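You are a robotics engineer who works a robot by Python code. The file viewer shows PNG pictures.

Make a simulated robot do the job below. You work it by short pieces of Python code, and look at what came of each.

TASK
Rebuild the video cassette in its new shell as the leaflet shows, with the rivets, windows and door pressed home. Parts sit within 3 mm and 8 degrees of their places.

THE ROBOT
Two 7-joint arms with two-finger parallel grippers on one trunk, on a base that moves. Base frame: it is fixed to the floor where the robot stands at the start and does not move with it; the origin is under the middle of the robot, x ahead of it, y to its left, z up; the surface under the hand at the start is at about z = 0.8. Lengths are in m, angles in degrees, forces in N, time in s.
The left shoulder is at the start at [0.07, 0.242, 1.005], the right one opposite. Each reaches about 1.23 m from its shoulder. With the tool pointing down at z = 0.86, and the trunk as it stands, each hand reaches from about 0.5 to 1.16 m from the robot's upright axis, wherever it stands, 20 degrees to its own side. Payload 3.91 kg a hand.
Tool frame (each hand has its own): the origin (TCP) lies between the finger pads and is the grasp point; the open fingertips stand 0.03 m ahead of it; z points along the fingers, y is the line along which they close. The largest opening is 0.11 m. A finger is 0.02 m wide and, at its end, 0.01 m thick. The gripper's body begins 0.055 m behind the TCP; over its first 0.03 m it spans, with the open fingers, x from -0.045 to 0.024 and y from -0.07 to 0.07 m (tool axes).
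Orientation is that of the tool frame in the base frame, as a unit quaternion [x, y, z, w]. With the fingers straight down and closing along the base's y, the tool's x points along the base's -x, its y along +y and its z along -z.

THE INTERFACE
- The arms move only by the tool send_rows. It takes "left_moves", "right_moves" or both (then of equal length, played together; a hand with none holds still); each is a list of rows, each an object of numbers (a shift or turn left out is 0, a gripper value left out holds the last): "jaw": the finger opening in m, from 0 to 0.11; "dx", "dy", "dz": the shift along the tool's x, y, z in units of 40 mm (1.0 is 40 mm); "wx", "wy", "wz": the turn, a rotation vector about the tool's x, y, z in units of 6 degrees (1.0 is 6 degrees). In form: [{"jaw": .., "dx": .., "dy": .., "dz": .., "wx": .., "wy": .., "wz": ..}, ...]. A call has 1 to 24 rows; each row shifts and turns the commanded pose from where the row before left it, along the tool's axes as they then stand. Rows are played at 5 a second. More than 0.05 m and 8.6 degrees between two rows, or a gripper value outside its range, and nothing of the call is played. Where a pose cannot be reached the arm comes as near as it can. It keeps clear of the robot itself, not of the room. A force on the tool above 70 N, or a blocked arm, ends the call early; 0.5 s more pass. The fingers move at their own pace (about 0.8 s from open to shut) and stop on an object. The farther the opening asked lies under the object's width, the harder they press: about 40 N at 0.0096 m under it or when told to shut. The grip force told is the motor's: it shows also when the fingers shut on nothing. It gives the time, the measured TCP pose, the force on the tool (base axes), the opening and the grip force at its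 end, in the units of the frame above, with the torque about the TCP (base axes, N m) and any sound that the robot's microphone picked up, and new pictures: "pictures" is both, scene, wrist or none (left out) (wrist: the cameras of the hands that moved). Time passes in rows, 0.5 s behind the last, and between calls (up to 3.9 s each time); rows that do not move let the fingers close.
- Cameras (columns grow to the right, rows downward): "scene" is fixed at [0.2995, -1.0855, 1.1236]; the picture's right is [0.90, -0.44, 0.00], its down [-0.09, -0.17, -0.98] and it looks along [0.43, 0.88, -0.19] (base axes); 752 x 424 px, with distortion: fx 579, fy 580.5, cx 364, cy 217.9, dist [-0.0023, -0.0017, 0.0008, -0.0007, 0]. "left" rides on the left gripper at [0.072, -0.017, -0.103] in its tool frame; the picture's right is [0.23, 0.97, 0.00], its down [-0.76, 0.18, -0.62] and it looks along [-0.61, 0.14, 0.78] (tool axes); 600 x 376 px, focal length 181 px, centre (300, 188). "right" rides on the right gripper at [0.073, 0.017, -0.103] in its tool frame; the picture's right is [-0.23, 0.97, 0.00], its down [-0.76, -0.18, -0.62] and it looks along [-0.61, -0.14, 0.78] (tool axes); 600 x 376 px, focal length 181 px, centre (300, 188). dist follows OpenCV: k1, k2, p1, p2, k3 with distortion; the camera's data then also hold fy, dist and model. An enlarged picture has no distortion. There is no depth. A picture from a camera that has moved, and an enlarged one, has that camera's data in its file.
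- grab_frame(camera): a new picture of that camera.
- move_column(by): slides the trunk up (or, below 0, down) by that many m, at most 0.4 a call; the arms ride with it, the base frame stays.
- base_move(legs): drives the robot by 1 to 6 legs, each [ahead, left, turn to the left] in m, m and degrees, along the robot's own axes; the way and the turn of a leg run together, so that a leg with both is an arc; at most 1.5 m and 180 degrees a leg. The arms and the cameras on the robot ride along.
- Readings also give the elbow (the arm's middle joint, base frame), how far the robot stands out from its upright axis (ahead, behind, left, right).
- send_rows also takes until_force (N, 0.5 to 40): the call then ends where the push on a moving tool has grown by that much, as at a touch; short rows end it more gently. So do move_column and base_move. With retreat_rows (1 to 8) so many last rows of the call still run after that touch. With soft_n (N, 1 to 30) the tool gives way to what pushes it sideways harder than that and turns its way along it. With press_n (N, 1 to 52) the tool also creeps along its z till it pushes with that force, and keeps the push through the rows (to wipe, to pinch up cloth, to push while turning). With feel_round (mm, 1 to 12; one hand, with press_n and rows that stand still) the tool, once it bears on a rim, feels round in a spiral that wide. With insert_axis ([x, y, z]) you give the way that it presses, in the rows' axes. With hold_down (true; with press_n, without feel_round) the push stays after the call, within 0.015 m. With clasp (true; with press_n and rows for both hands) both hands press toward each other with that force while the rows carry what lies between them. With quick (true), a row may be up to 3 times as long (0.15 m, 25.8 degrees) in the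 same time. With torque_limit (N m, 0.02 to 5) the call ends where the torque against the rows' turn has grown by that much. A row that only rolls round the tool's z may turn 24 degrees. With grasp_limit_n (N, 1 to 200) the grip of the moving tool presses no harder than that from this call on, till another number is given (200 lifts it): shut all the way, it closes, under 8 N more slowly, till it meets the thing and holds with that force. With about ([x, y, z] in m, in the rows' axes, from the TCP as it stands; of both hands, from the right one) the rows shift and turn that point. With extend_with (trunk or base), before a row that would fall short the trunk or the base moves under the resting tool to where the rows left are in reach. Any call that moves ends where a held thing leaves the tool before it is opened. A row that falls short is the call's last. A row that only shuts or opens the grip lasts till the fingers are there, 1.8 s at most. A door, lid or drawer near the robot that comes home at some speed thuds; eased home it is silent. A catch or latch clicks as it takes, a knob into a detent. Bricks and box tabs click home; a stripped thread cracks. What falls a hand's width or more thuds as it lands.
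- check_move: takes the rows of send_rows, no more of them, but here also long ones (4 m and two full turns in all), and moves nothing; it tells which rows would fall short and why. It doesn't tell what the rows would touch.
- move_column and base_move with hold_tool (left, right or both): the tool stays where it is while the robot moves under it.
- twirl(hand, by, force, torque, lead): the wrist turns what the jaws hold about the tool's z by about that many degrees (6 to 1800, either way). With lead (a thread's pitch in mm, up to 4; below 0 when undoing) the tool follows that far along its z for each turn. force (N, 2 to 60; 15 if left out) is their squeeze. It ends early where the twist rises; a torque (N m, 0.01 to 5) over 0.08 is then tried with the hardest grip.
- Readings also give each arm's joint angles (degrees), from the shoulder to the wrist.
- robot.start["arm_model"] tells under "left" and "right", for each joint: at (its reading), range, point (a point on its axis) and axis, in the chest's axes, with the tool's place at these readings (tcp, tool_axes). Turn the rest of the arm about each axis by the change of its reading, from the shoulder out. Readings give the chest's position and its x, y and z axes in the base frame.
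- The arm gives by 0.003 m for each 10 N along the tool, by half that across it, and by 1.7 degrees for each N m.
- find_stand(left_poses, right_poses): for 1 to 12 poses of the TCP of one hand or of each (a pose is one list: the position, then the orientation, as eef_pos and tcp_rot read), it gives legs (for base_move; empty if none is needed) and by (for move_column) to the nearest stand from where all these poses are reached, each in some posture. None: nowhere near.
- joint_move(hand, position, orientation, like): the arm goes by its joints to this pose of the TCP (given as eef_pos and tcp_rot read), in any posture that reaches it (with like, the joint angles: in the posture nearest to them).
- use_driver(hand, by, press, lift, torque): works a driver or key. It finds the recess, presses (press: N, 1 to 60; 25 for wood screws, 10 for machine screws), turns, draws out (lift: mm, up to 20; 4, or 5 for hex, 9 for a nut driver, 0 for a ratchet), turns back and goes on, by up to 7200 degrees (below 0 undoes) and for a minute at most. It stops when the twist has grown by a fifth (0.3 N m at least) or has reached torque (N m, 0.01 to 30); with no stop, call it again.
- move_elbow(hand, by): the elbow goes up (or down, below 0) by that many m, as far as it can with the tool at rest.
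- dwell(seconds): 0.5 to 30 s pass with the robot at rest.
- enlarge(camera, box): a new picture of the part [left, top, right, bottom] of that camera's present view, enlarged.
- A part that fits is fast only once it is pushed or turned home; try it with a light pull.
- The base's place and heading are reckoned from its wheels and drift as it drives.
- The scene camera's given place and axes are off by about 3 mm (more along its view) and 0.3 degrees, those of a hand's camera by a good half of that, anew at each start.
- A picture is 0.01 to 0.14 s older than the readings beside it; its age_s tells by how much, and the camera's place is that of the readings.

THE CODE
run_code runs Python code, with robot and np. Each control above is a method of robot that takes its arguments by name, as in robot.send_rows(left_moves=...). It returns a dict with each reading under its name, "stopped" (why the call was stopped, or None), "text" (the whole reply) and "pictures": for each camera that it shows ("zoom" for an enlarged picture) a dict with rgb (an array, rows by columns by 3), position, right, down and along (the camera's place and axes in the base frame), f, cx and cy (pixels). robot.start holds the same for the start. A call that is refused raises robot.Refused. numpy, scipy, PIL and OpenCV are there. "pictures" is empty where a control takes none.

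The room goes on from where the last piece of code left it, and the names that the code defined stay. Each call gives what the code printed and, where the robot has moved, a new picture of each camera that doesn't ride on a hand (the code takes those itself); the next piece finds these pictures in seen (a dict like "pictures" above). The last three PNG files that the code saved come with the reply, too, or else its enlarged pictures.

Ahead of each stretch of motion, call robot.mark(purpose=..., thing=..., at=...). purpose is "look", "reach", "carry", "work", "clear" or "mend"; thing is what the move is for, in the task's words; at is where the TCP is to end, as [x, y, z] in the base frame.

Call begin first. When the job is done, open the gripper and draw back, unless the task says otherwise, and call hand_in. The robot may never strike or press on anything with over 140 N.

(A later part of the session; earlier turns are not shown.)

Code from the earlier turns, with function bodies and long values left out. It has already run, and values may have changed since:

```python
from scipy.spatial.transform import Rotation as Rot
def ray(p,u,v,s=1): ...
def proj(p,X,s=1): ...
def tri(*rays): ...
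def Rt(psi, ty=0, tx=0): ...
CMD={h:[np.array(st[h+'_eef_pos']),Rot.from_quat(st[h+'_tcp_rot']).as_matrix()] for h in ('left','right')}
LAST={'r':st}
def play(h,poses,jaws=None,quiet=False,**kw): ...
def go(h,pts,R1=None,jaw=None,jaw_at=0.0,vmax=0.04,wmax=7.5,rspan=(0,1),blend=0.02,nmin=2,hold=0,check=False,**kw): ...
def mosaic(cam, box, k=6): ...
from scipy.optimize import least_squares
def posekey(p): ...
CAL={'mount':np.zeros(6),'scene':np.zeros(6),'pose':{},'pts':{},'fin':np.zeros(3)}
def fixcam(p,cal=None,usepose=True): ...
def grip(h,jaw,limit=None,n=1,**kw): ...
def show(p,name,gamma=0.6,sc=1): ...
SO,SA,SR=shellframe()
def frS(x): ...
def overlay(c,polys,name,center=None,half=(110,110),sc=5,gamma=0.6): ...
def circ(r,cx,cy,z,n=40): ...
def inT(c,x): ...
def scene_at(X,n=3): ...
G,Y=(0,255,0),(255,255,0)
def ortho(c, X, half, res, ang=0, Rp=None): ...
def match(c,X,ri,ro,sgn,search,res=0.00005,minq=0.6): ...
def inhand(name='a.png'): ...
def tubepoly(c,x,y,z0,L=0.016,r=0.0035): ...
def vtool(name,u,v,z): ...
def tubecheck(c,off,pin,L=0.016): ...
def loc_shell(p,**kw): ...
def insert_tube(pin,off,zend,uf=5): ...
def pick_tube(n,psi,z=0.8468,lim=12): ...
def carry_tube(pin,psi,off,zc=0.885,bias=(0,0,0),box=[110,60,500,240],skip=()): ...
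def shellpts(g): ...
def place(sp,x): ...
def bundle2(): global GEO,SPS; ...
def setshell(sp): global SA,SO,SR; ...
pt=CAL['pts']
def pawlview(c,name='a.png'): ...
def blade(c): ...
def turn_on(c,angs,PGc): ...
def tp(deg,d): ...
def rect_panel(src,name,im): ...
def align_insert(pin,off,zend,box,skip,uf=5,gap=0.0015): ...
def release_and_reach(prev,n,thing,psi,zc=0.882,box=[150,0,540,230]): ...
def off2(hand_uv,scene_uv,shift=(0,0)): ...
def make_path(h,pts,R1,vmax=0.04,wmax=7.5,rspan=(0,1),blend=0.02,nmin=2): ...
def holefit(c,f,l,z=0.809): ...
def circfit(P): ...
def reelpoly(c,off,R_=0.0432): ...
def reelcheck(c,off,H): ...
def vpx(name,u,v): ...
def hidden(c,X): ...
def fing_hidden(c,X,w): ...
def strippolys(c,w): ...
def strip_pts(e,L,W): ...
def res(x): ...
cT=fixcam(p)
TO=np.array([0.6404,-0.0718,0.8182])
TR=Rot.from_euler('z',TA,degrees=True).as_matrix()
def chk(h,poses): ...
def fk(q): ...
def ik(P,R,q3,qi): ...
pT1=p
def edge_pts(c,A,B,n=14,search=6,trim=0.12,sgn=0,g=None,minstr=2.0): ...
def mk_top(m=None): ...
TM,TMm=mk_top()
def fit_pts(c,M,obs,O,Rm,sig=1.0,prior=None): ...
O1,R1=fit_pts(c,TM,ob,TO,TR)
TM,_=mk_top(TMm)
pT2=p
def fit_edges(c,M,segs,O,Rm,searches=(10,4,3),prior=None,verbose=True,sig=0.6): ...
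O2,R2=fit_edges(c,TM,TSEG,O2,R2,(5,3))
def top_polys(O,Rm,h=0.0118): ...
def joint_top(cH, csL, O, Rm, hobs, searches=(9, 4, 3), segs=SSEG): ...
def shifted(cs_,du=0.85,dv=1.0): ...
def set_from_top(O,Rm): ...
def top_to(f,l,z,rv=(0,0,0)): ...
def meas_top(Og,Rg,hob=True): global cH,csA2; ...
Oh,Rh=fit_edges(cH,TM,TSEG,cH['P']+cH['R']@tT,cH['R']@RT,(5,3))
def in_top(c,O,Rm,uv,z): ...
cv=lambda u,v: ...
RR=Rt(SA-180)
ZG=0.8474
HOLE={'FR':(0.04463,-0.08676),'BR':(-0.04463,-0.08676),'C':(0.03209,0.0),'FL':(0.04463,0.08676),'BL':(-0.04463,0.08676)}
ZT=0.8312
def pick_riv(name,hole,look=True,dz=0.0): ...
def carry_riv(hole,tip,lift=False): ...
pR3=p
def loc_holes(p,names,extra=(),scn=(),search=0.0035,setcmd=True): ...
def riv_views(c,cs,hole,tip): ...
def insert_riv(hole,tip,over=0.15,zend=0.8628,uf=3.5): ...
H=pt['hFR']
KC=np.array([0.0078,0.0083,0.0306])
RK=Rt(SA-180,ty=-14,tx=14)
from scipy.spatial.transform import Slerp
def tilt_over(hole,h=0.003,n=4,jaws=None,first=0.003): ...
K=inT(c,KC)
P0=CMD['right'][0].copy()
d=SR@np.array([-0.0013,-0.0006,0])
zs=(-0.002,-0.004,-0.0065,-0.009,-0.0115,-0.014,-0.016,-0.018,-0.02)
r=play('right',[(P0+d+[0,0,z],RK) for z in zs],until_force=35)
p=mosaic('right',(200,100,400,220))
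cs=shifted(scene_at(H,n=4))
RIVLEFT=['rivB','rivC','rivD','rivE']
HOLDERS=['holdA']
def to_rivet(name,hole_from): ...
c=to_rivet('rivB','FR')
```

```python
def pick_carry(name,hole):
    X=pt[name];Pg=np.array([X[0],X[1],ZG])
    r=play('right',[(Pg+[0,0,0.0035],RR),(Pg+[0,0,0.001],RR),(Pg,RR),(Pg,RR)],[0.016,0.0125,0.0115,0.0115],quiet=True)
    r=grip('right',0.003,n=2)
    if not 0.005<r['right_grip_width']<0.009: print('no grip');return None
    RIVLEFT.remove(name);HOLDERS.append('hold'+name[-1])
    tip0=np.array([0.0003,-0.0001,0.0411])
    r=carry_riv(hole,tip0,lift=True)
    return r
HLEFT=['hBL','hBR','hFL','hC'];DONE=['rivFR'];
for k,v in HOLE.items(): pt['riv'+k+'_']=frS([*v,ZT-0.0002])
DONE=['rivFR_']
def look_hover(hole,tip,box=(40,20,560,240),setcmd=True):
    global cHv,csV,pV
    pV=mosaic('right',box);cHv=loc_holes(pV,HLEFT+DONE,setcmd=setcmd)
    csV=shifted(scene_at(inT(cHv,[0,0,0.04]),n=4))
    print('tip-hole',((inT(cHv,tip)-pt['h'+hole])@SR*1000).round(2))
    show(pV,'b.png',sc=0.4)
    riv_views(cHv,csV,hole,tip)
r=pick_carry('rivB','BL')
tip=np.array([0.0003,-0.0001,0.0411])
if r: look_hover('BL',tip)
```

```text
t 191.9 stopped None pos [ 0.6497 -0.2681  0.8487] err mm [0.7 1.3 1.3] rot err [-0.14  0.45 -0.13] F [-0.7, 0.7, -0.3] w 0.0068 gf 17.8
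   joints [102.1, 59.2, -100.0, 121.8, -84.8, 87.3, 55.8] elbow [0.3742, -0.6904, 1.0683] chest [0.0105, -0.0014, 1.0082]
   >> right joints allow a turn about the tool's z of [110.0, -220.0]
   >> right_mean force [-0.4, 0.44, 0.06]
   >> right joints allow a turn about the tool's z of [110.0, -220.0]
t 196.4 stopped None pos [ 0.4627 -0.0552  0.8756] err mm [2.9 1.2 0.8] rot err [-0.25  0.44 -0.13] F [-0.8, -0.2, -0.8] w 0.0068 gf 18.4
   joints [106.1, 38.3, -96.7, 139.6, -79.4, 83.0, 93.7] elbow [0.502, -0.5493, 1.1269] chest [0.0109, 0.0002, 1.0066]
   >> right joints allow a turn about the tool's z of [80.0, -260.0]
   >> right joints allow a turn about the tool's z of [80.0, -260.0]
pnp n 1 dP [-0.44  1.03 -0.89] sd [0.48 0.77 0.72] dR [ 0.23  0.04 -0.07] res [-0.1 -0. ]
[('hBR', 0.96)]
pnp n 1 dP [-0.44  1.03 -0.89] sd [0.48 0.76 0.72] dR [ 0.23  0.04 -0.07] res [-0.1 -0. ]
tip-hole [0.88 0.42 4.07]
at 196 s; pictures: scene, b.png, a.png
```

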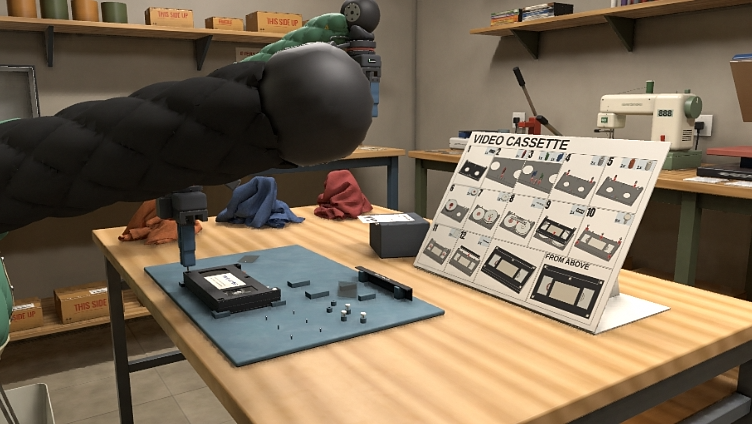

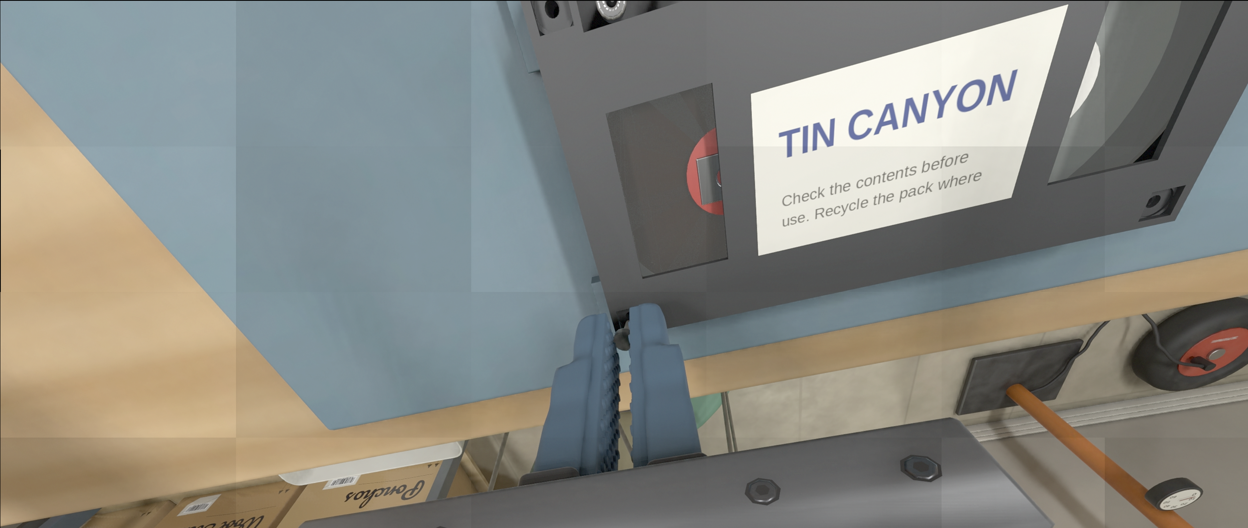

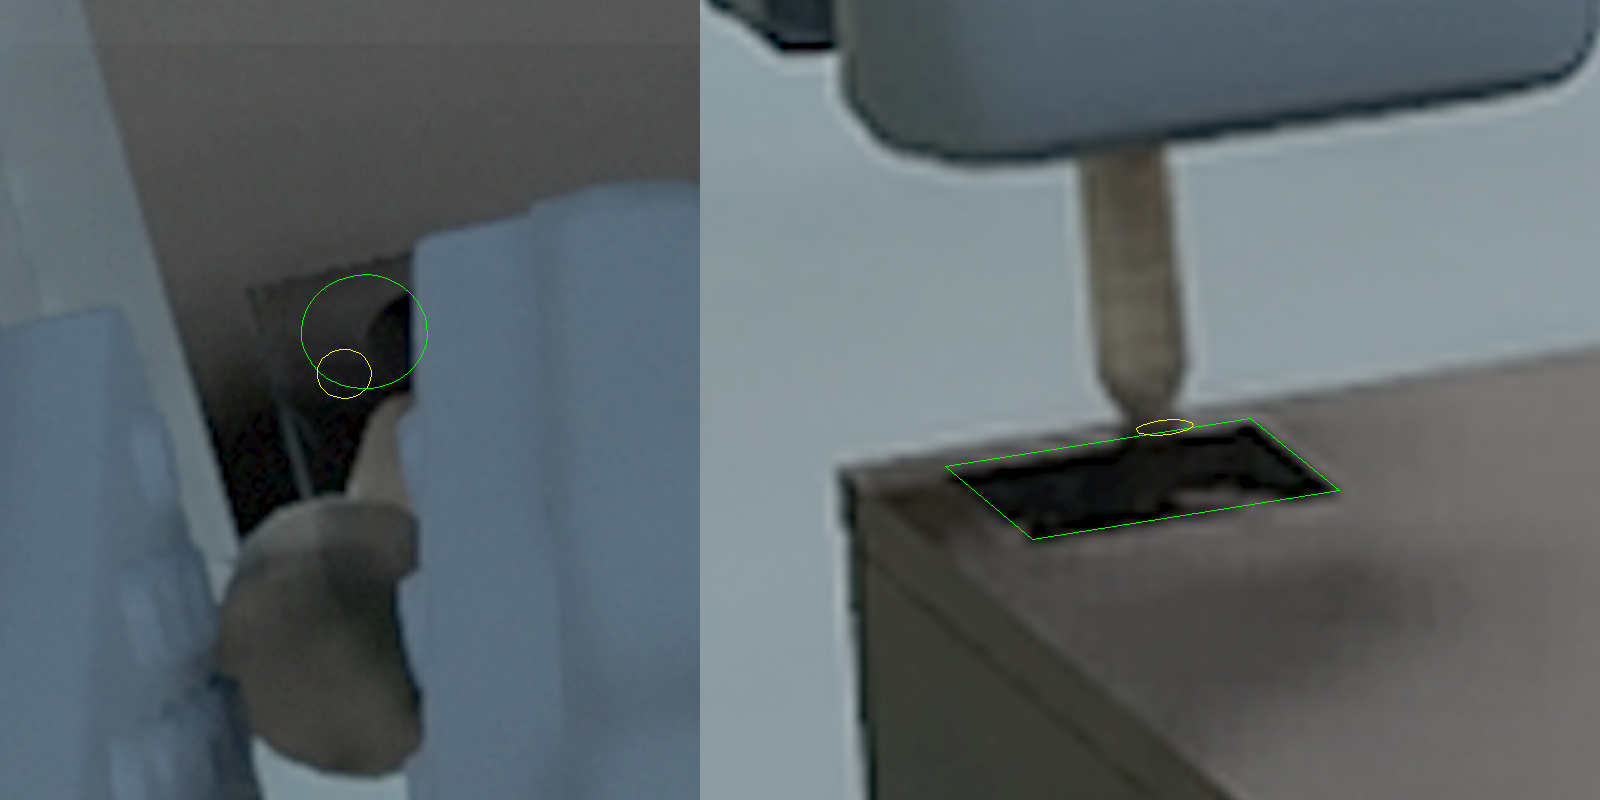

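```python
uv_head=vpx('h',345,655);uv_tip=vpx('h',425,418);us_top=vpx('s',1120-700,150);us_tip=vpx('s',1148-700,422)
ALLSEG=[('Fp','Bp'),('Fm','Bm'),('Bp','Bm'),('nIp','nIm'),('nOp','Fp'),('nOm','Fm'),('nOp','nIp'),('nOm','nIm')]+[(a+k,b+k) for k in 'pm' for a,b in(('w1','w2'),('w2','w3'),('w3','w4'),('w4','w1'))]+[('lfp','lbp'),('lbp','lbm'),('lbm','lfm'),('lfm','lfp')]
def occluded(c,X,w):
    if hidden(c,X): return True
    q=c['R'].T@(np.array(X)-c['P']);o=c['R'].T@(c['position']-c['P'])
    for z in np.linspace(-0.055,min(0.031,q[2]),30):
        s=o+(z-o[2])/(q[2]-o[2])*(q-o)
        if abs(s[0])<0.0125 and w/2-0.002<abs(s[1])<w/2+0.019: return True
    return False
def top_edge_obs(c,O,Rm,w,sr,M=None,segs=None):
    M=M or TM;ob=[]
    for a,b in (segs or ALLSEG):
        A=O+Rm@M[a];B=O+Rm@M[b];n=int(np.clip(np.linalg.norm(M[a]-M[b])/0.004,4,24))
        if min((A-c['position'])@c['along'],(B-c['position'])@c['along'])<0.02: continue
        for t,uv,nn in edge_pts(c,A,B,n=n,search=sr,trim=0.08):
            if not occluded(c,A+(B-A)*t,w): ob.append((a,b,t,uv,nn))
    return ob
def pose_top(c,O,Rm,w,searches=(14,6,3),segs=None,sigrot=0.5):
    R0_=Rm.copy()
    for sr in searches:
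        ob=top_edge_obs(c,O,Rm,w,sr,segs=segs)
        Xs=np.array([TM[a]+(TM[b]-TM[a])*t for a,b,t,_,_ in ob]);U=np.array([o[3] for o in ob]);N=np.array([o[4] for o in ob])
        def res(e):
            R2=Rot.from_rotvec(e[3:]).as_matrix()@Rm
            return np.r_[((proj(c,O+e[:3]+Xs@R2.T)-U)*N).sum(1)/1.0,Rot.from_matrix(R2@R0_.T).as_rotvec()/np.radians(sigrot)]
        s=least_squares(res,np.zeros(6),x_scale=0.001,loss='cauchy',f_scale=max(1,sr/4))
        O=O+s.x[:3];Rm=Rot.from_rotvec(s.x[3:]).as_matrix()@Rm
    return O,Rm,ob,res(s.x)[:len(ob)]
OT=frS([0,0,ZT])
views=[(cT,TO,TR,0.07),(fixcam(pT1),O1,R1,0.108),(fixcam(pT2),O2,R2,0.089),(cH,Oh,Rh,0.089),(fixcam(pR3),OT,SR,0.006),(fixcam(pV),OT,SR,0.007)]
VV=[]
for c_,O,Rm,w in views:
    O,Rm,ob,rr=pose_top(c_,O,Rm,w)
    ho=[]
    for k,v in HOLE.items():
        X=O+Rm@np.array([*v,-0.00275])
        if occluded(c_,X,w): continue
        for sg in(-1,):
            b=match(c_,X,0.0019,0.0028,sg,0.0012,minq=0.85)
            if b: ho.append((np.array([*v,-0.00275]),proj(c_,b[0])))
    print(len(ob),np.median(np.abs(rr)).round(2),len(ho));VV.append((c_,O,Rm,ob,ho))
keys=['F','B','L','nf','nl','lf','lb','ll','wf','wb','wi','wo']
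def resb(x):
    m=dict(TMm);m.update({k:TMm[k]+x[i] for i,k in enumerate(keys)});M,_=mk_top(m);r=[]
    for j,(c_,O,Rm,ob,ho) in enumerate(VV):
        e=x[len(keys)+6*j:][:6]/1000;R2=Rot.from_rotvec(e[3:]).as_matrix()@Rm
        Xs=np.array([M[a]+(M[b]-M[a])*t for a,b,t,_,_ in ob]);U=np.array([o[3] for o in ob]);N=np.array([o[4] for o in ob])
        r.append(((proj(c_,O+e[:3]+Xs@R2.T)-U)*N).sum(1)/1.0)
        for X,uv in ho: r.append((proj(c_,O+e[:3]+R2@X)-uv)/0.4)
    r.append([(m['F']+m['B'])/0.05])
    return np.concatenate(r)
s=least_squares(resb,np.zeros(len(keys)+6*len(VV)),loss='cauchy',f_scale=1.0)
TMn={k:round(TMm[k]+s.x[i],2) for i,k in enumerate(keys)};print(TMn,np.median(np.abs(resb(s.x))))
overlay(fixcam(pV),[(VV[-1][1]+np.array([TM[k] for k in ks])@VV[-1][2].T,G) for ks in(('Fm','Bm','Bp'),('w1m','w2m','w3m','w4m','w1m'),('lfp','lbp','lbm','lfm','lfp'))],'b.png',center=(2100,450),half=(800,450),sc=0.9)
```

```text
139 0.21 2
161 0.45 2
140 0.42 0
147 0.4 2
116 0.41 2
168 0.34 1
{'F': np.float64(51.68), 'B': np.float64(-51.69), 'L': np.float64(93.75), 'nf': np.float64(38.14), 'nl': np.float64(80.12), 'lf': np.float64(15.1), 'lb': np.float64(-31.2), 'll': np.float64(39.2), 'wf': np.float64(20.02), 'wb': np.float64(-30.06), 'wi': np.float64(49.34), 'wo': np.float64(79.17)} 0.17745418077843506
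at 196 s; pictures: b.png
```

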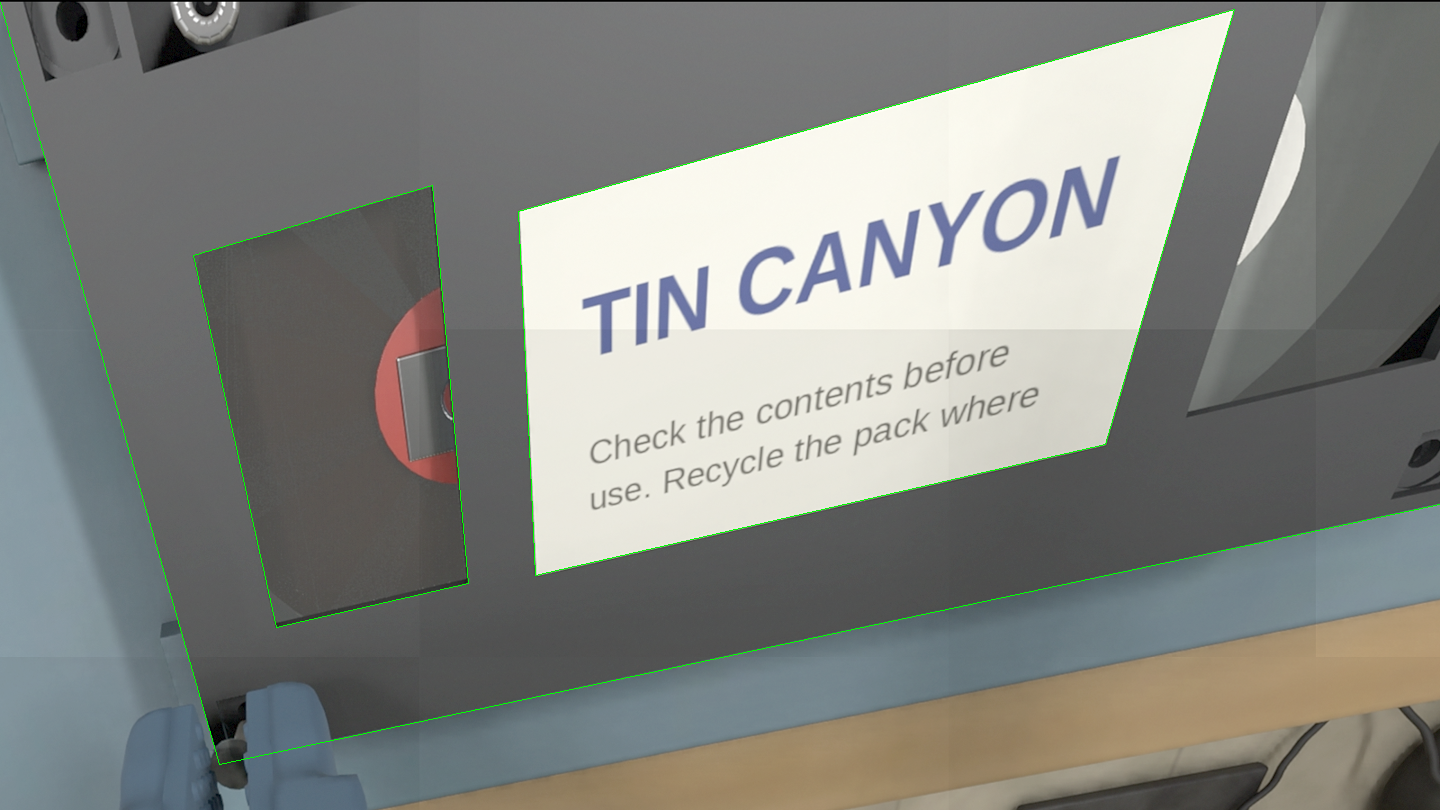

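```python
TMm.update({k:float(v) for k,v in TMn.items()});TM,_=mk_top(TMm)
def xform(c,O,Rm,O_to,R_to):
    A=R_to@Rm.T;q=dict(c)
    q['position']=O_to+A@(c['position']-O);q['P']=O_to+A@(c['P']-O);q['R']=A@c['R']
    for k in('right','down','along'): q[k]=A@c[k]
    return q
def loc_top(p,setcmd=True,segs=None,searches=(22,10,5,3),guess=True):
    CAL['pose'].pop(posekey(p),None);c=fixcam(p);w=LAST['r']['right_grip_width']
    O,Rm,ob,rr=pose_top(c,OT,SR,w,searches,segs)
    q=xform(c,O,Rm,OT,SR)
    print('n',len(ob),'med',np.median(np.abs(rr)).round(2),'inl',(np.abs(rr)<1).mean().round(2),'corr',((q['P']-c['P'])@SR*1000).round(2),'vs cmd',((q['P']-CMD['right'][0])@SR*1000).round(2),'rot',Rot.from_matrix(q['R']@c['R'].T).as_rotvec(degrees=True).round(2))
    if setcmd: CMD['right']=[q['P'].copy(),q['R'].copy()]
    return q
cHv=loc_top(pV)
T,e=tri(ray(cHv,*uv_tip),ray(csV,*us_tip));tip=cHv['R'].T@(T-cHv['P']);print('tip',tip*1000,e)
o,d=ray(cHv,*uv_head);n=cHv['R'][:,2];Hd=o+d*((cHv['P']+n*(tip[2]-0.0138)-o)@n)/(d@n);hd=cHv['R'].T@(Hd-cHv['P']);print('head',hd*1000)
ax=(tip-hd)/np.linalg.norm(tip-hd);print(np.degrees(ax[:2]))
print('tip-hole',((T-pt['hBL'])@SR*1000).round(2))
riv_views(cHv,csV,'BL',tip)
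im=overlay(csV,[(np.array([Hd,T]),G)],'b.png',center=proj(csV,T),half=(45,60),sc=6)
```

```text
n 170 med 0.15 inl 0.86 corr [ 1.05  3.01 -0.03] vs cmd [1.37 1.94 0.86] rot [-0.04  0.01 -0.23]
tip [-1.7441  1.909  41.5702] [0.15, 0.15]
head [-1.3293 -0.4737 27.7702]
[-1.6963  9.744 ]
tip-hole [0.19 0.17 4.47]
at 196 s; pictures: a.png, b.png
```

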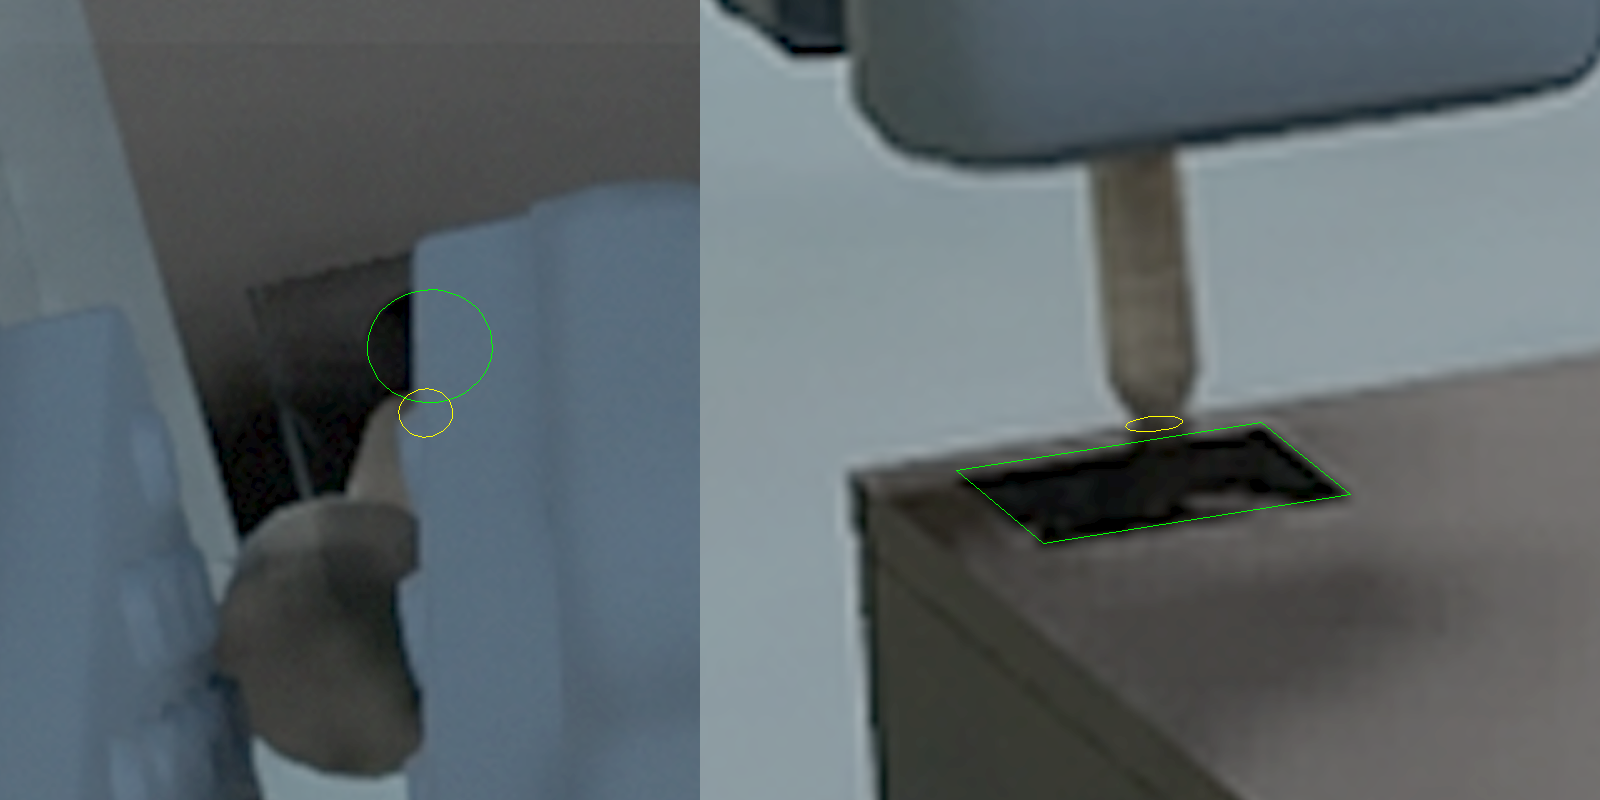

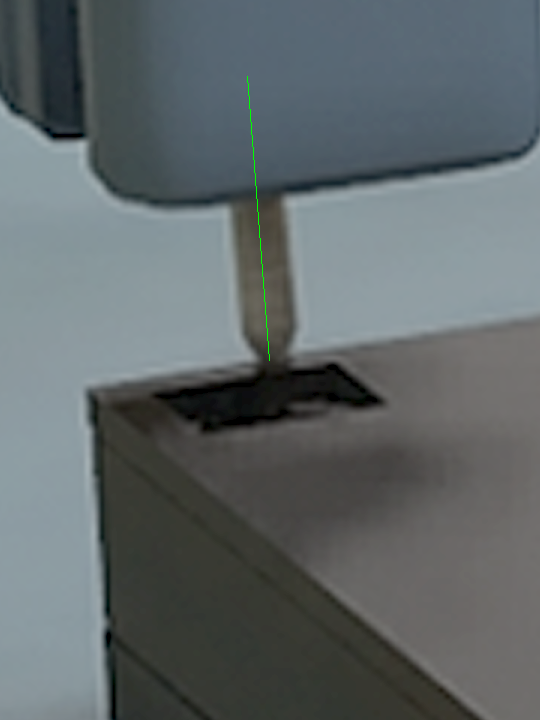

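```python
P0,R_=CMD['right'][0].copy(),CMD['right'][1].copy()
T=P0+R_@tip;e=pt['hBL']-T
lat=R_[:,1]*1
poses=[]
for dep in(-0.0025,-0.001,0.0005,0.002,0.0035,0.005,0.0055,0.0055):
    poses.append((P0+e+[0,0,-dep]+lat*(0.0003*np.clip(dep/0.004,0,1)),R_))
r=play('right',poses,until_force=3.5)
def look_in(hole):
    global cHv,csV,pV
    pV=mosaic('right',(40,20,560,240));cHv=loc_top(pV,setcmd=False)
    csV=shifted(scene_at(inT(cHv,[0,0,0.035]),n=3))
    print('tip-hole',((inT(cHv,tip)-pt['h'+hole])@SR*1000).round(2))
    riv_views(cHv,csV,hole,tip)
def release_riv():
    P0,R_=CMD['right'][0].copy(),CMD['right'][1].copy()
    robot.mark(purpose='clear',thing='rivet',at=(P0+[0,0,0.002]).round(4).tolist())
    return play('right',[(P0,R_),(P0,R_),(P0+[0,0,0.002],R_)],[0.011,0.013,0.013],grasp_limit_n=200)
if not r['stopped']: r=release_riv()
look_in('BL')
```

```text
t 198.4 stopped None pos [ 0.4608 -0.0554  0.8665] err mm [-1.  -1.1  2. ] rot err [0.03 0.25 0.19] F [1.3, -0.4, 0.4] w 0.0068 gf 17.9
   joints [105.3, 38.3, -97.3, 139.8, -80.6, 82.7, 94.0] elbow [0.5045, -0.5491, 1.1214] chest [0.0109, 0.0002, 1.0066]
   >> right joints allow a turn about the tool's z of [80.0, -260.0]
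   >> right joints allow a turn about the tool's z of [80.0, -260.0]
t 199.7 stopped None pos [ 0.4616 -0.0547  0.867 ] err mm [-0.2 -0.4  0.5] rot err [-0.29 -0.23  0.07] F [0.4, 0.7, 0.4] w 0.0155 gf 0.1
   joints [105.5, 38.1, -97.2, 139.9, -80.7, 82.9, 94.2] elbow [0.5029, -0.5479, 1.1227] chest [0.0109, 0.0003, 1.0066]
   >> right joints allow a turn about the tool's z of [80.0, -260.0]
   >> right joints allow a turn about the tool's z of [80.0, -260.0]
n 168 med 0.18 inl 0.86 corr [0.57 2.02 0.52] vs cmd [-0.14 -0.13 -0.34] rot [ 0.06 -0.02 -0.04]
tip-hole [ 0.11 -0.6  -3.84]
at 200 s; pictures: scene, a.png
```

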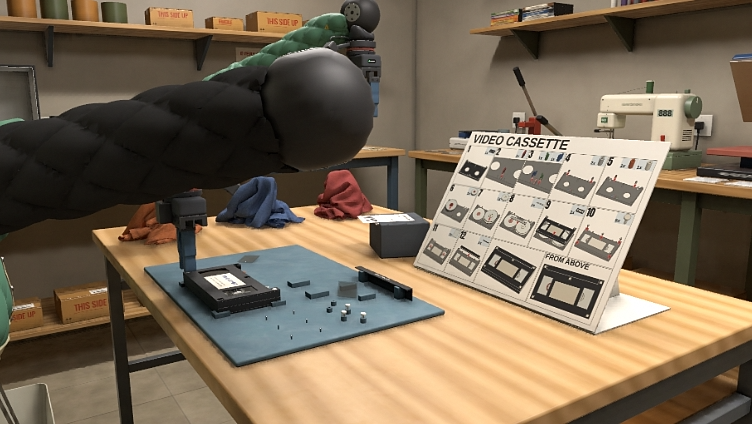

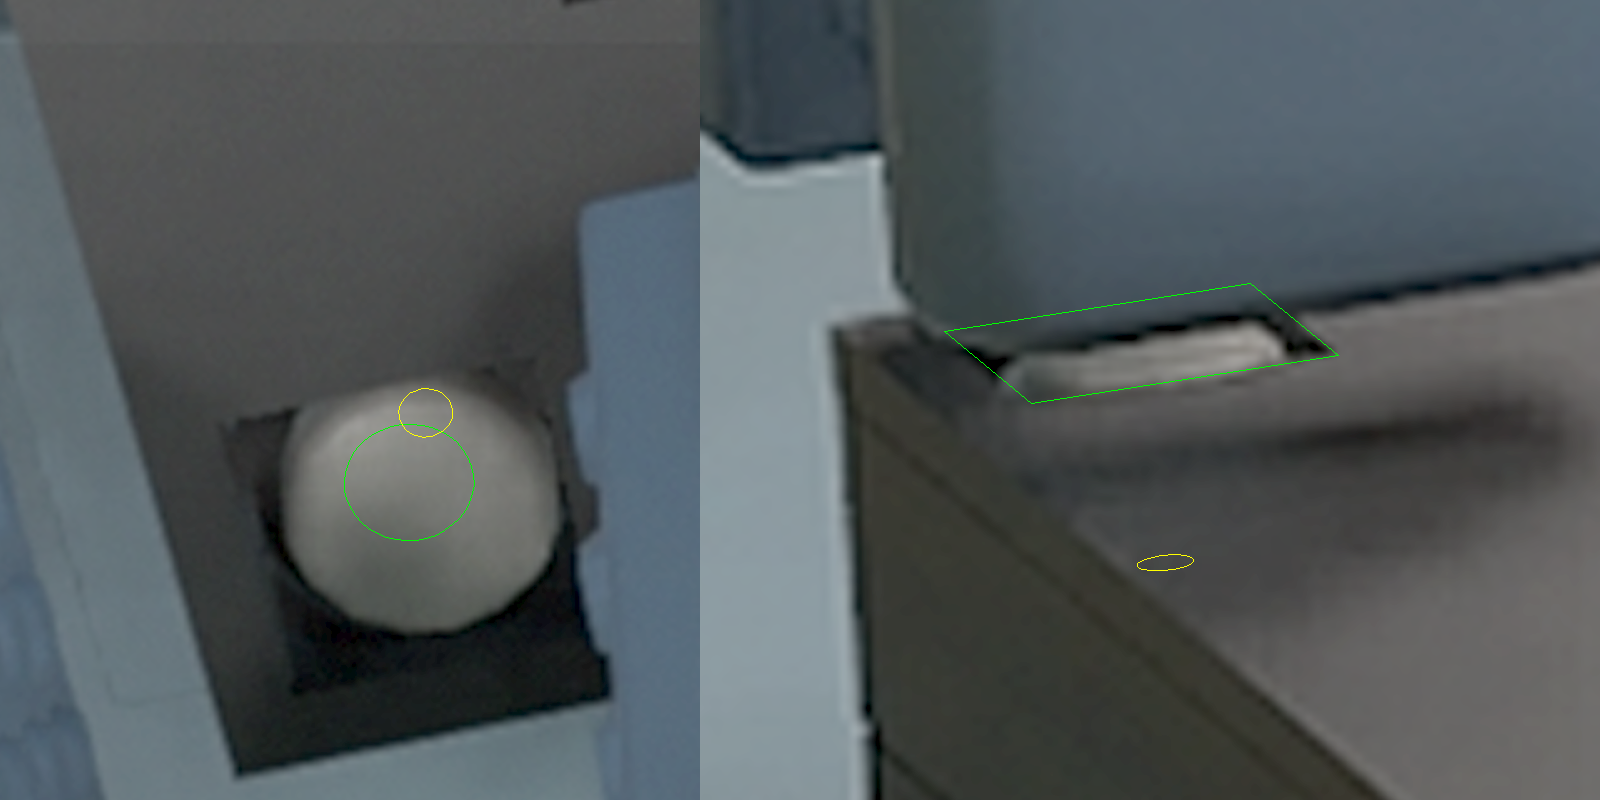

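```python
def press_riv(hole,force=35,segs=None):
    global cHv,csV,pV
    H=pt['h'+hole]
    CMD['right']=[cHv['P'].copy(),cHv['R'].copy()]
    robot.mark(purpose='work',thing='rivet',at=(np.array([H[0],H[1],ZT])-RK@KC).round(4).tolist())
    r=tilt_over(hole,h=0.004,n=3,first=0,jaws=[0.0]*4)
    pV=mosaic('right',(40,20,560,260));cHv=loc_top(pV,segs=segs)
    K=inT(cHv,KC);off=(K-H)@SR;print('K-H',(off*1000).round(2))
    overlay(cHv,[(circ(0.004,H[0],H[1],ZT),G),([K],Y)],'b.png',center=proj(cHv,K),half=(110,100),sc=3.5)
    return off
def press_down(hole,force=35):
    H=pt['h'+hole];P0,R_=CMD['right'][0].copy(),CMD['right'][1].copy()
    Pt=np.array([H[0],H[1],ZT])+SR@np.array([0.0003,-0.0004,0])-R_@KC
    zs=(0.002,0.0,-0.0028,-0.0056,-0.0084,-0.011,-0.0135,-0.016,-0.018)
    r=play('right',[(Pt+[0,0,z],R_) for z in zs],until_force=force)
    print('heard:',r.get('heard'))
    p=mosaic('right',(200,100,400,220));c=fixcam(p)
    overlay(c,[],'c.png',center=proj(c,inT(c,KC)),half=(110,100),sc=3.5)
    return r
off=press_riv('BL')
if np.linalg.norm(off[:2])<0.004 and 0.004<off[2]<0.011: r=press_down('BL')
```

```text
t 201.0 stopped None pos [ 0.4622 -0.0569  0.8675] err mm [ 1.2 -0.6 -0.3] rot err [-0.03  0.2  -0.14] F [-0.2, 0.4, 0.0] w 0.0 gf 31.2
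   joints [98.6, 44.8, -92.6, 136.6, -68.6, 75.2, 85.0] elbow [0.4801, -0.5997, 1.0663] chest [0.0108, -0.0, 1.0066]
   >> right joints allow a turn about the tool's z of [130.0, -260.0]
   >> right joints allow a turn about the tool's z of [130.0, -260.0]
n 117 med 0.17 inl 0.94 corr [ 0.88  1.41 -0.35] vs cmd [ 0.18  0.18 -0.07] rot [-0.09  0.09 -0.07]
K-H [ 0.93 -0.64  6.68]
t 203.1 stopped stopped in row 8 (right hand): the force on the tool changed by as much as was asked; the commanded pose now lies on the row's line, as far along as the tool got pos [ 0.4601 -0.0579  0.8642] err mm [0. 0. 0.] rot err [0.22 0.26 0.  ] F [-1.2, 0.0, 5.1] w 0.0 gf 31.2
   joints [99.4, 44.9, -93.1, 136.5, -67.8, 74.8, 84.5] elbow [0.4741, -0.5981, 1.0639] chest [0.0102, 0.0001, 0.9998]
   >> right joints allow a turn about the tool's z of [130.0, -260.0]
   >> heard snap
   >> right joints allow a turn about the tool's z of [130.0, -260.0]
heard: snap
at 203 s; pictures: scene, b.png, c.png
```

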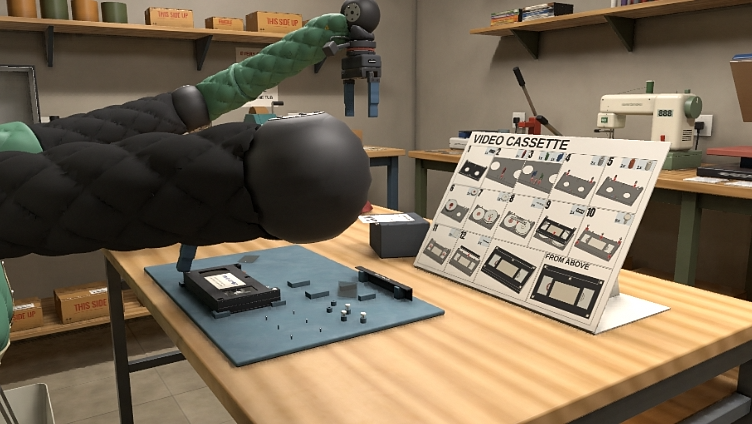

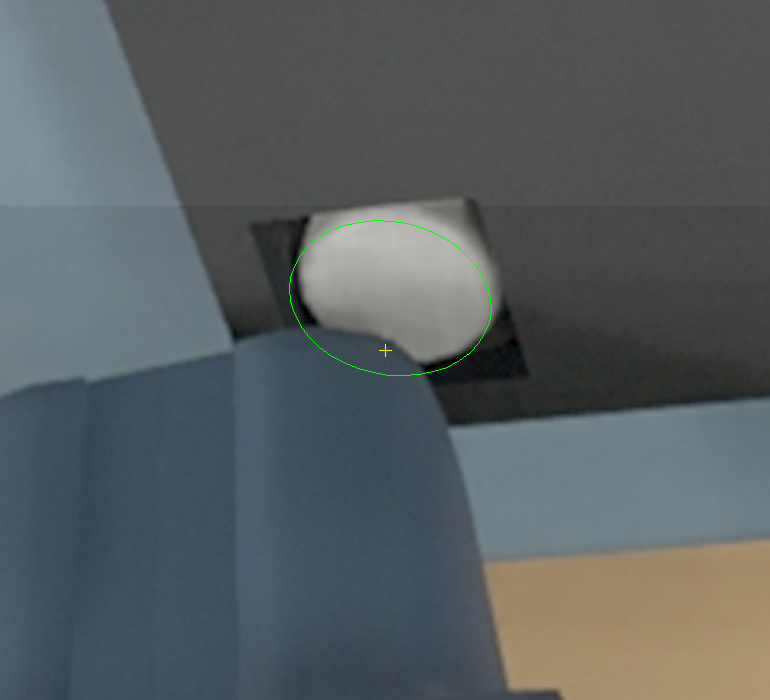

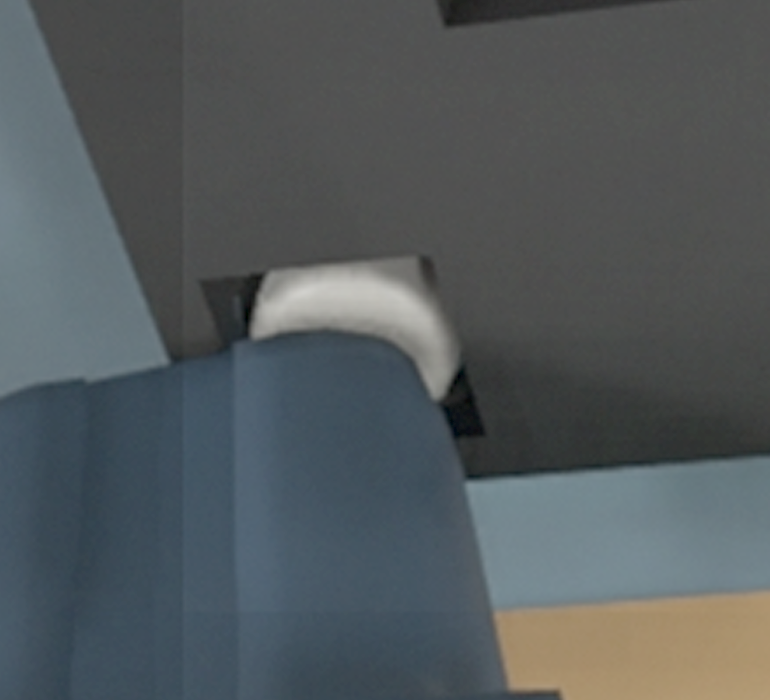

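```python
HLEFT.remove('hBL');DONE.append('rivBL_')
def around(name):
    X=pt[name];Pg=np.array([X[0],X[1],ZG])
    r=play('right',[(Pg+[0,0,0.0035],RR),(Pg+[0,0,0.001],RR),(Pg,RR)],[0.016,0.012,0.012],quiet=True)
    p=mosaic('right',(130,0,470,240))
    c=loc_holes(p,RIVLEFT+HOLDERS,search=0.002)
    t_=c['R'].T@(X-c['P']);print('rivet in tool',(t_*1000).round(2))
    overlay(c,[(circ(0.004,*X),G),(inT(c,[[-0.012,0,t_[2]],[0.012,0,t_[2]]]),Y)],'b.png',center=proj(c,X),half=(100,100),sc=4)
    return c,t_
c=to_rivet('rivD','BL')
t0=c['R'].T@(pt['rivD']-c['P'])
if np.abs(t0[:2]).max()<0.0038: c,t_=around('rivD')
```

```text
t 207.6 stopped None pos [ 0.6508 -0.3151  0.8543] err mm [-3.1 -2.2 -0.1] rot err [ 0.32  0.48 -0.01] F [0.6, -0.5, -0.6] w 0.0162 gf 0.0
   joints [101.8, 63.7, -98.0, 120.9, -84.2, 89.3, 50.5] elbow [0.3355, -0.7102, 1.0523] chest [0.0096, -0.0027, 1.0003]
   >> right joints allow a turn about the tool's z of [120.0, -220.0]
   >> right joints allow a turn about the tool's z of [120.0, -220.0]
pnp n 3 dP [ 0.04  1.95 -0.76] sd [0.19 0.14 0.28] dR [-0.09 -0.04  0.03] res [-1.3  6.   0.1 -0.7  0.8 -1.3]
[('rivE', 0.94), ('holdB', 0.89)]
pnp n 2 dP [ 0.08  1.78 -0.97] sd [0.18 0.15 0.26] dR [ 0.   -0.01 -0.06] res [-0.3  0.1  0.1 -0.2]
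rivet in tool [ 2.42 -1.05 31.7 ]
pnp n 2 dP [-0.47  1.23 -0.46] sd [0.17 0.14 0.25] dR [-0.04 -0.   -0.12] res [-0.2  0.3  0.1 -0.3]
[('rivE', 0.94), ('holdB', 0.89)]
pnp n 2 dP [-0.47  1.23 -0.46] sd [0.17 0.14 0.25] dR [-0.04 -0.   -0.12] res [-0.2  0.3  0.1 -0.3]
rivet in tool [-0.59 -0.45 26.75]
at 209 s; pictures: scene, a.png, b.png
```

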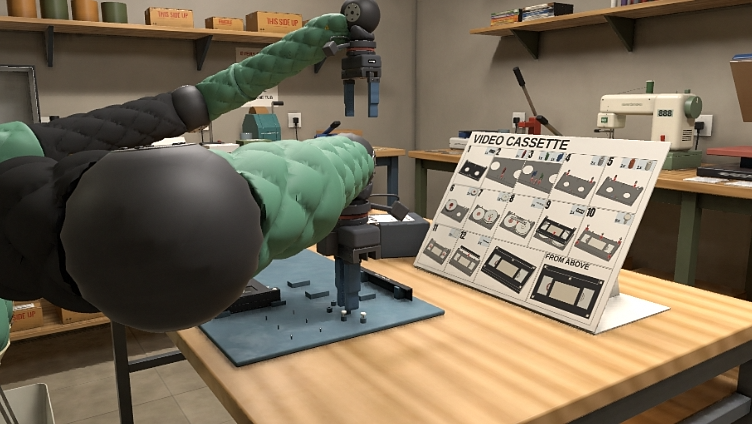

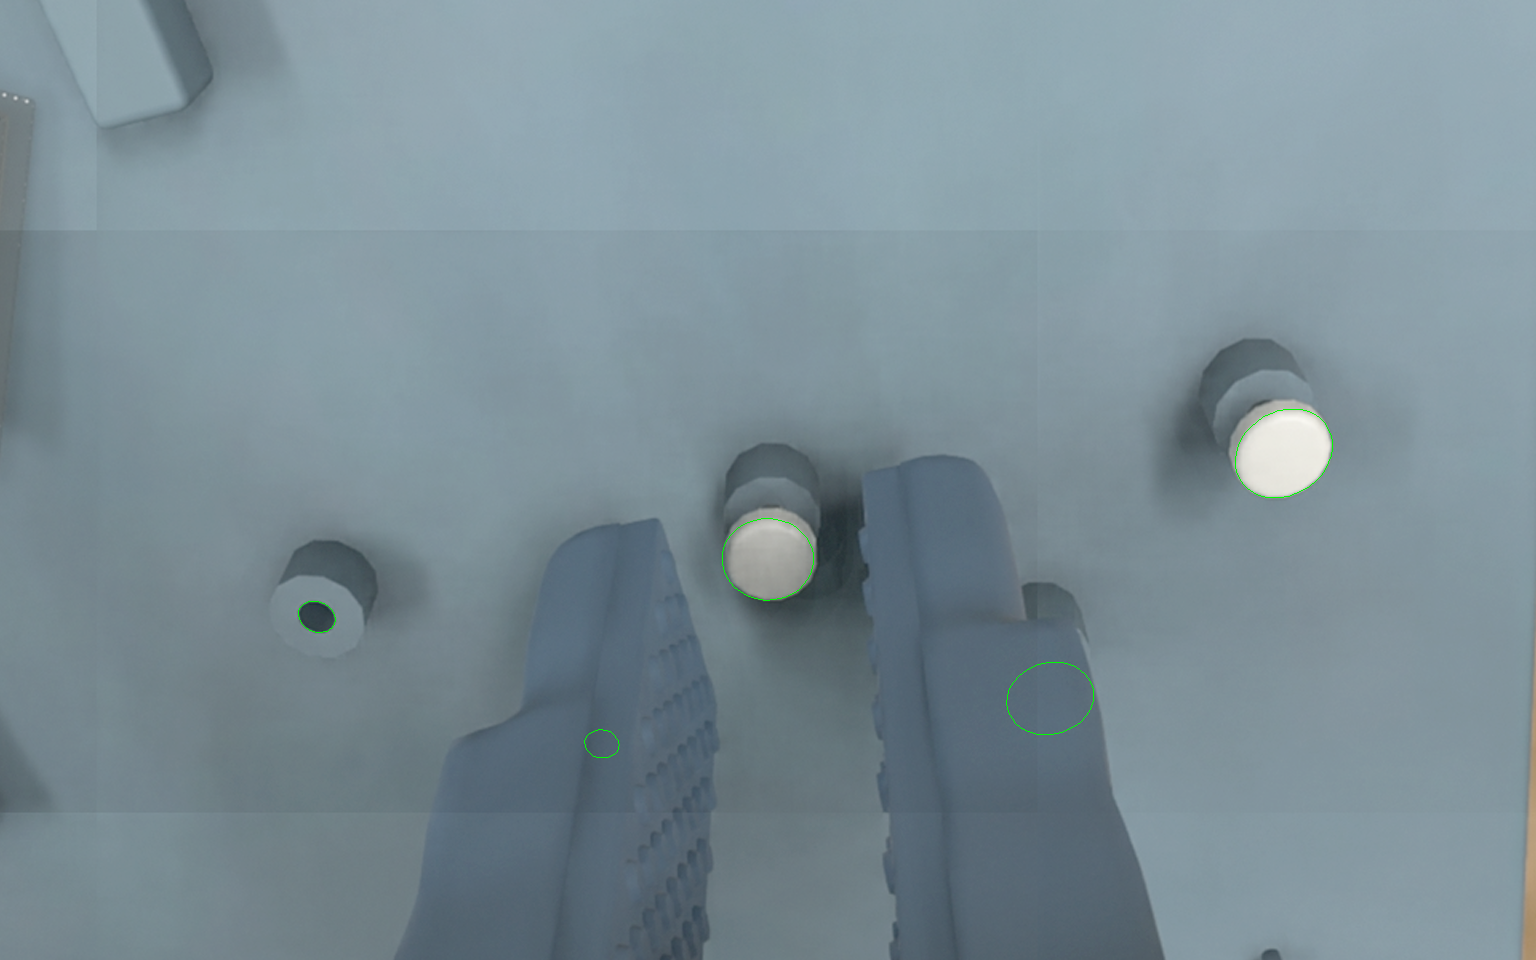

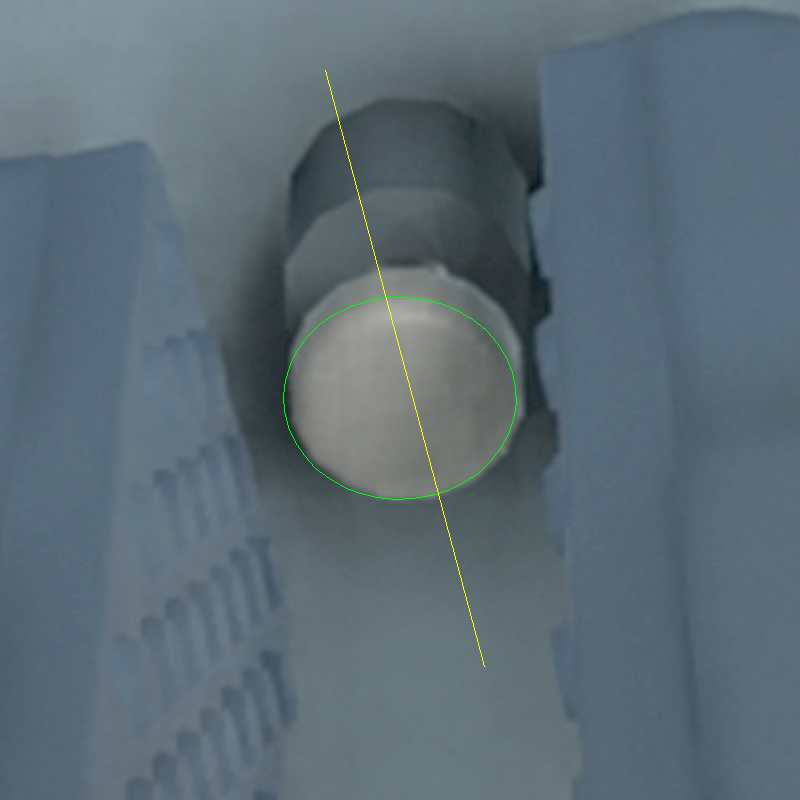

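```python
def close_carry(name,hole):
    r=grip('right',0.002,n=2)
    if not 0.005<r['right_grip_width']<0.009: print('no grip');return None
    RIVLEFT.remove(name);HOLDERS.append('hold'+name[-1])
    return carry_riv(hole,np.array([0.0,-0.0002,0.0411]),lift=True)
def look_hover(hole,segs=None):
    global cHv,csV,pV
    pV=mosaic('right',(40,20,560,240));cHv=loc_top(pV,segs=segs)
    csV=shifted(scene_at(inT(cHv,[0,0,0.04]),n=4))
    print('tip-hole',((inT(cHv,tip)-pt['h'+hole])@SR*1000).round(2))
    overlay(cHv,top_polys(OT,SR)[:4],'b.png',center=(1560,660),half=(1560,660),sc=0.45)
    riv_views(cHv,csV,hole,tip)
tip=np.array([-0.0006,-0.0002,0.0408])
r=close_carry('rivD','BR')
if r: look_hover('BR')
```

```text
t 209.8 stopped None pos [ 0.6526 -0.313   0.8472] err mm [-1.9  0.3  0.2] rot err [ 0.12  0.22 -0.13] F [0.2, 1.4, 2.2] w 0.0061 gf 40.3
   joints [101.4, 63.5, -98.1, 120.8, -84.9, 88.9, 50.6] elbow [0.3393, -0.7115, 1.0514] chest [0.0095, -0.0025, 1.0003]
   >> right joints allow a turn about the tool's z of [120.0, -220.0]
   >> right_mean force [-0.02, 0.28, 0.21]
   >> right joints allow a turn about the tool's z of [120.0, -220.0]
t 212.9 stopped None pos [ 0.48   -0.2267  0.8751] err mm [0.8 2.2 0.3] rot err [-0.36  0.21 -0.01] F [-0.3, -0.1, -0.4] w 0.0061 gf 39.9
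   joints [105.8, 63.1, -96.1, 142.5, -79.7, 89.6, 72.8] elbow [0.3404, -0.7068, 1.0678] chest [0.0102, -0.0019, 0.998]
   >> right joints allow a turn about the tool's z of [100.0, -240.0]
   >> right joints allow a turn about the tool's z of [100.0, -240.0]
n 209 med 0.13 inl 0.93 corr [1.25 2.19 0.42] vs cmd [ 0.31  1.92 -0.09] rot [ 0.03 -0.02 -0.03]
tip-hole [-0.32  1.73  5.46]
at 213 s; pictures: scene, b.png, a.png
```

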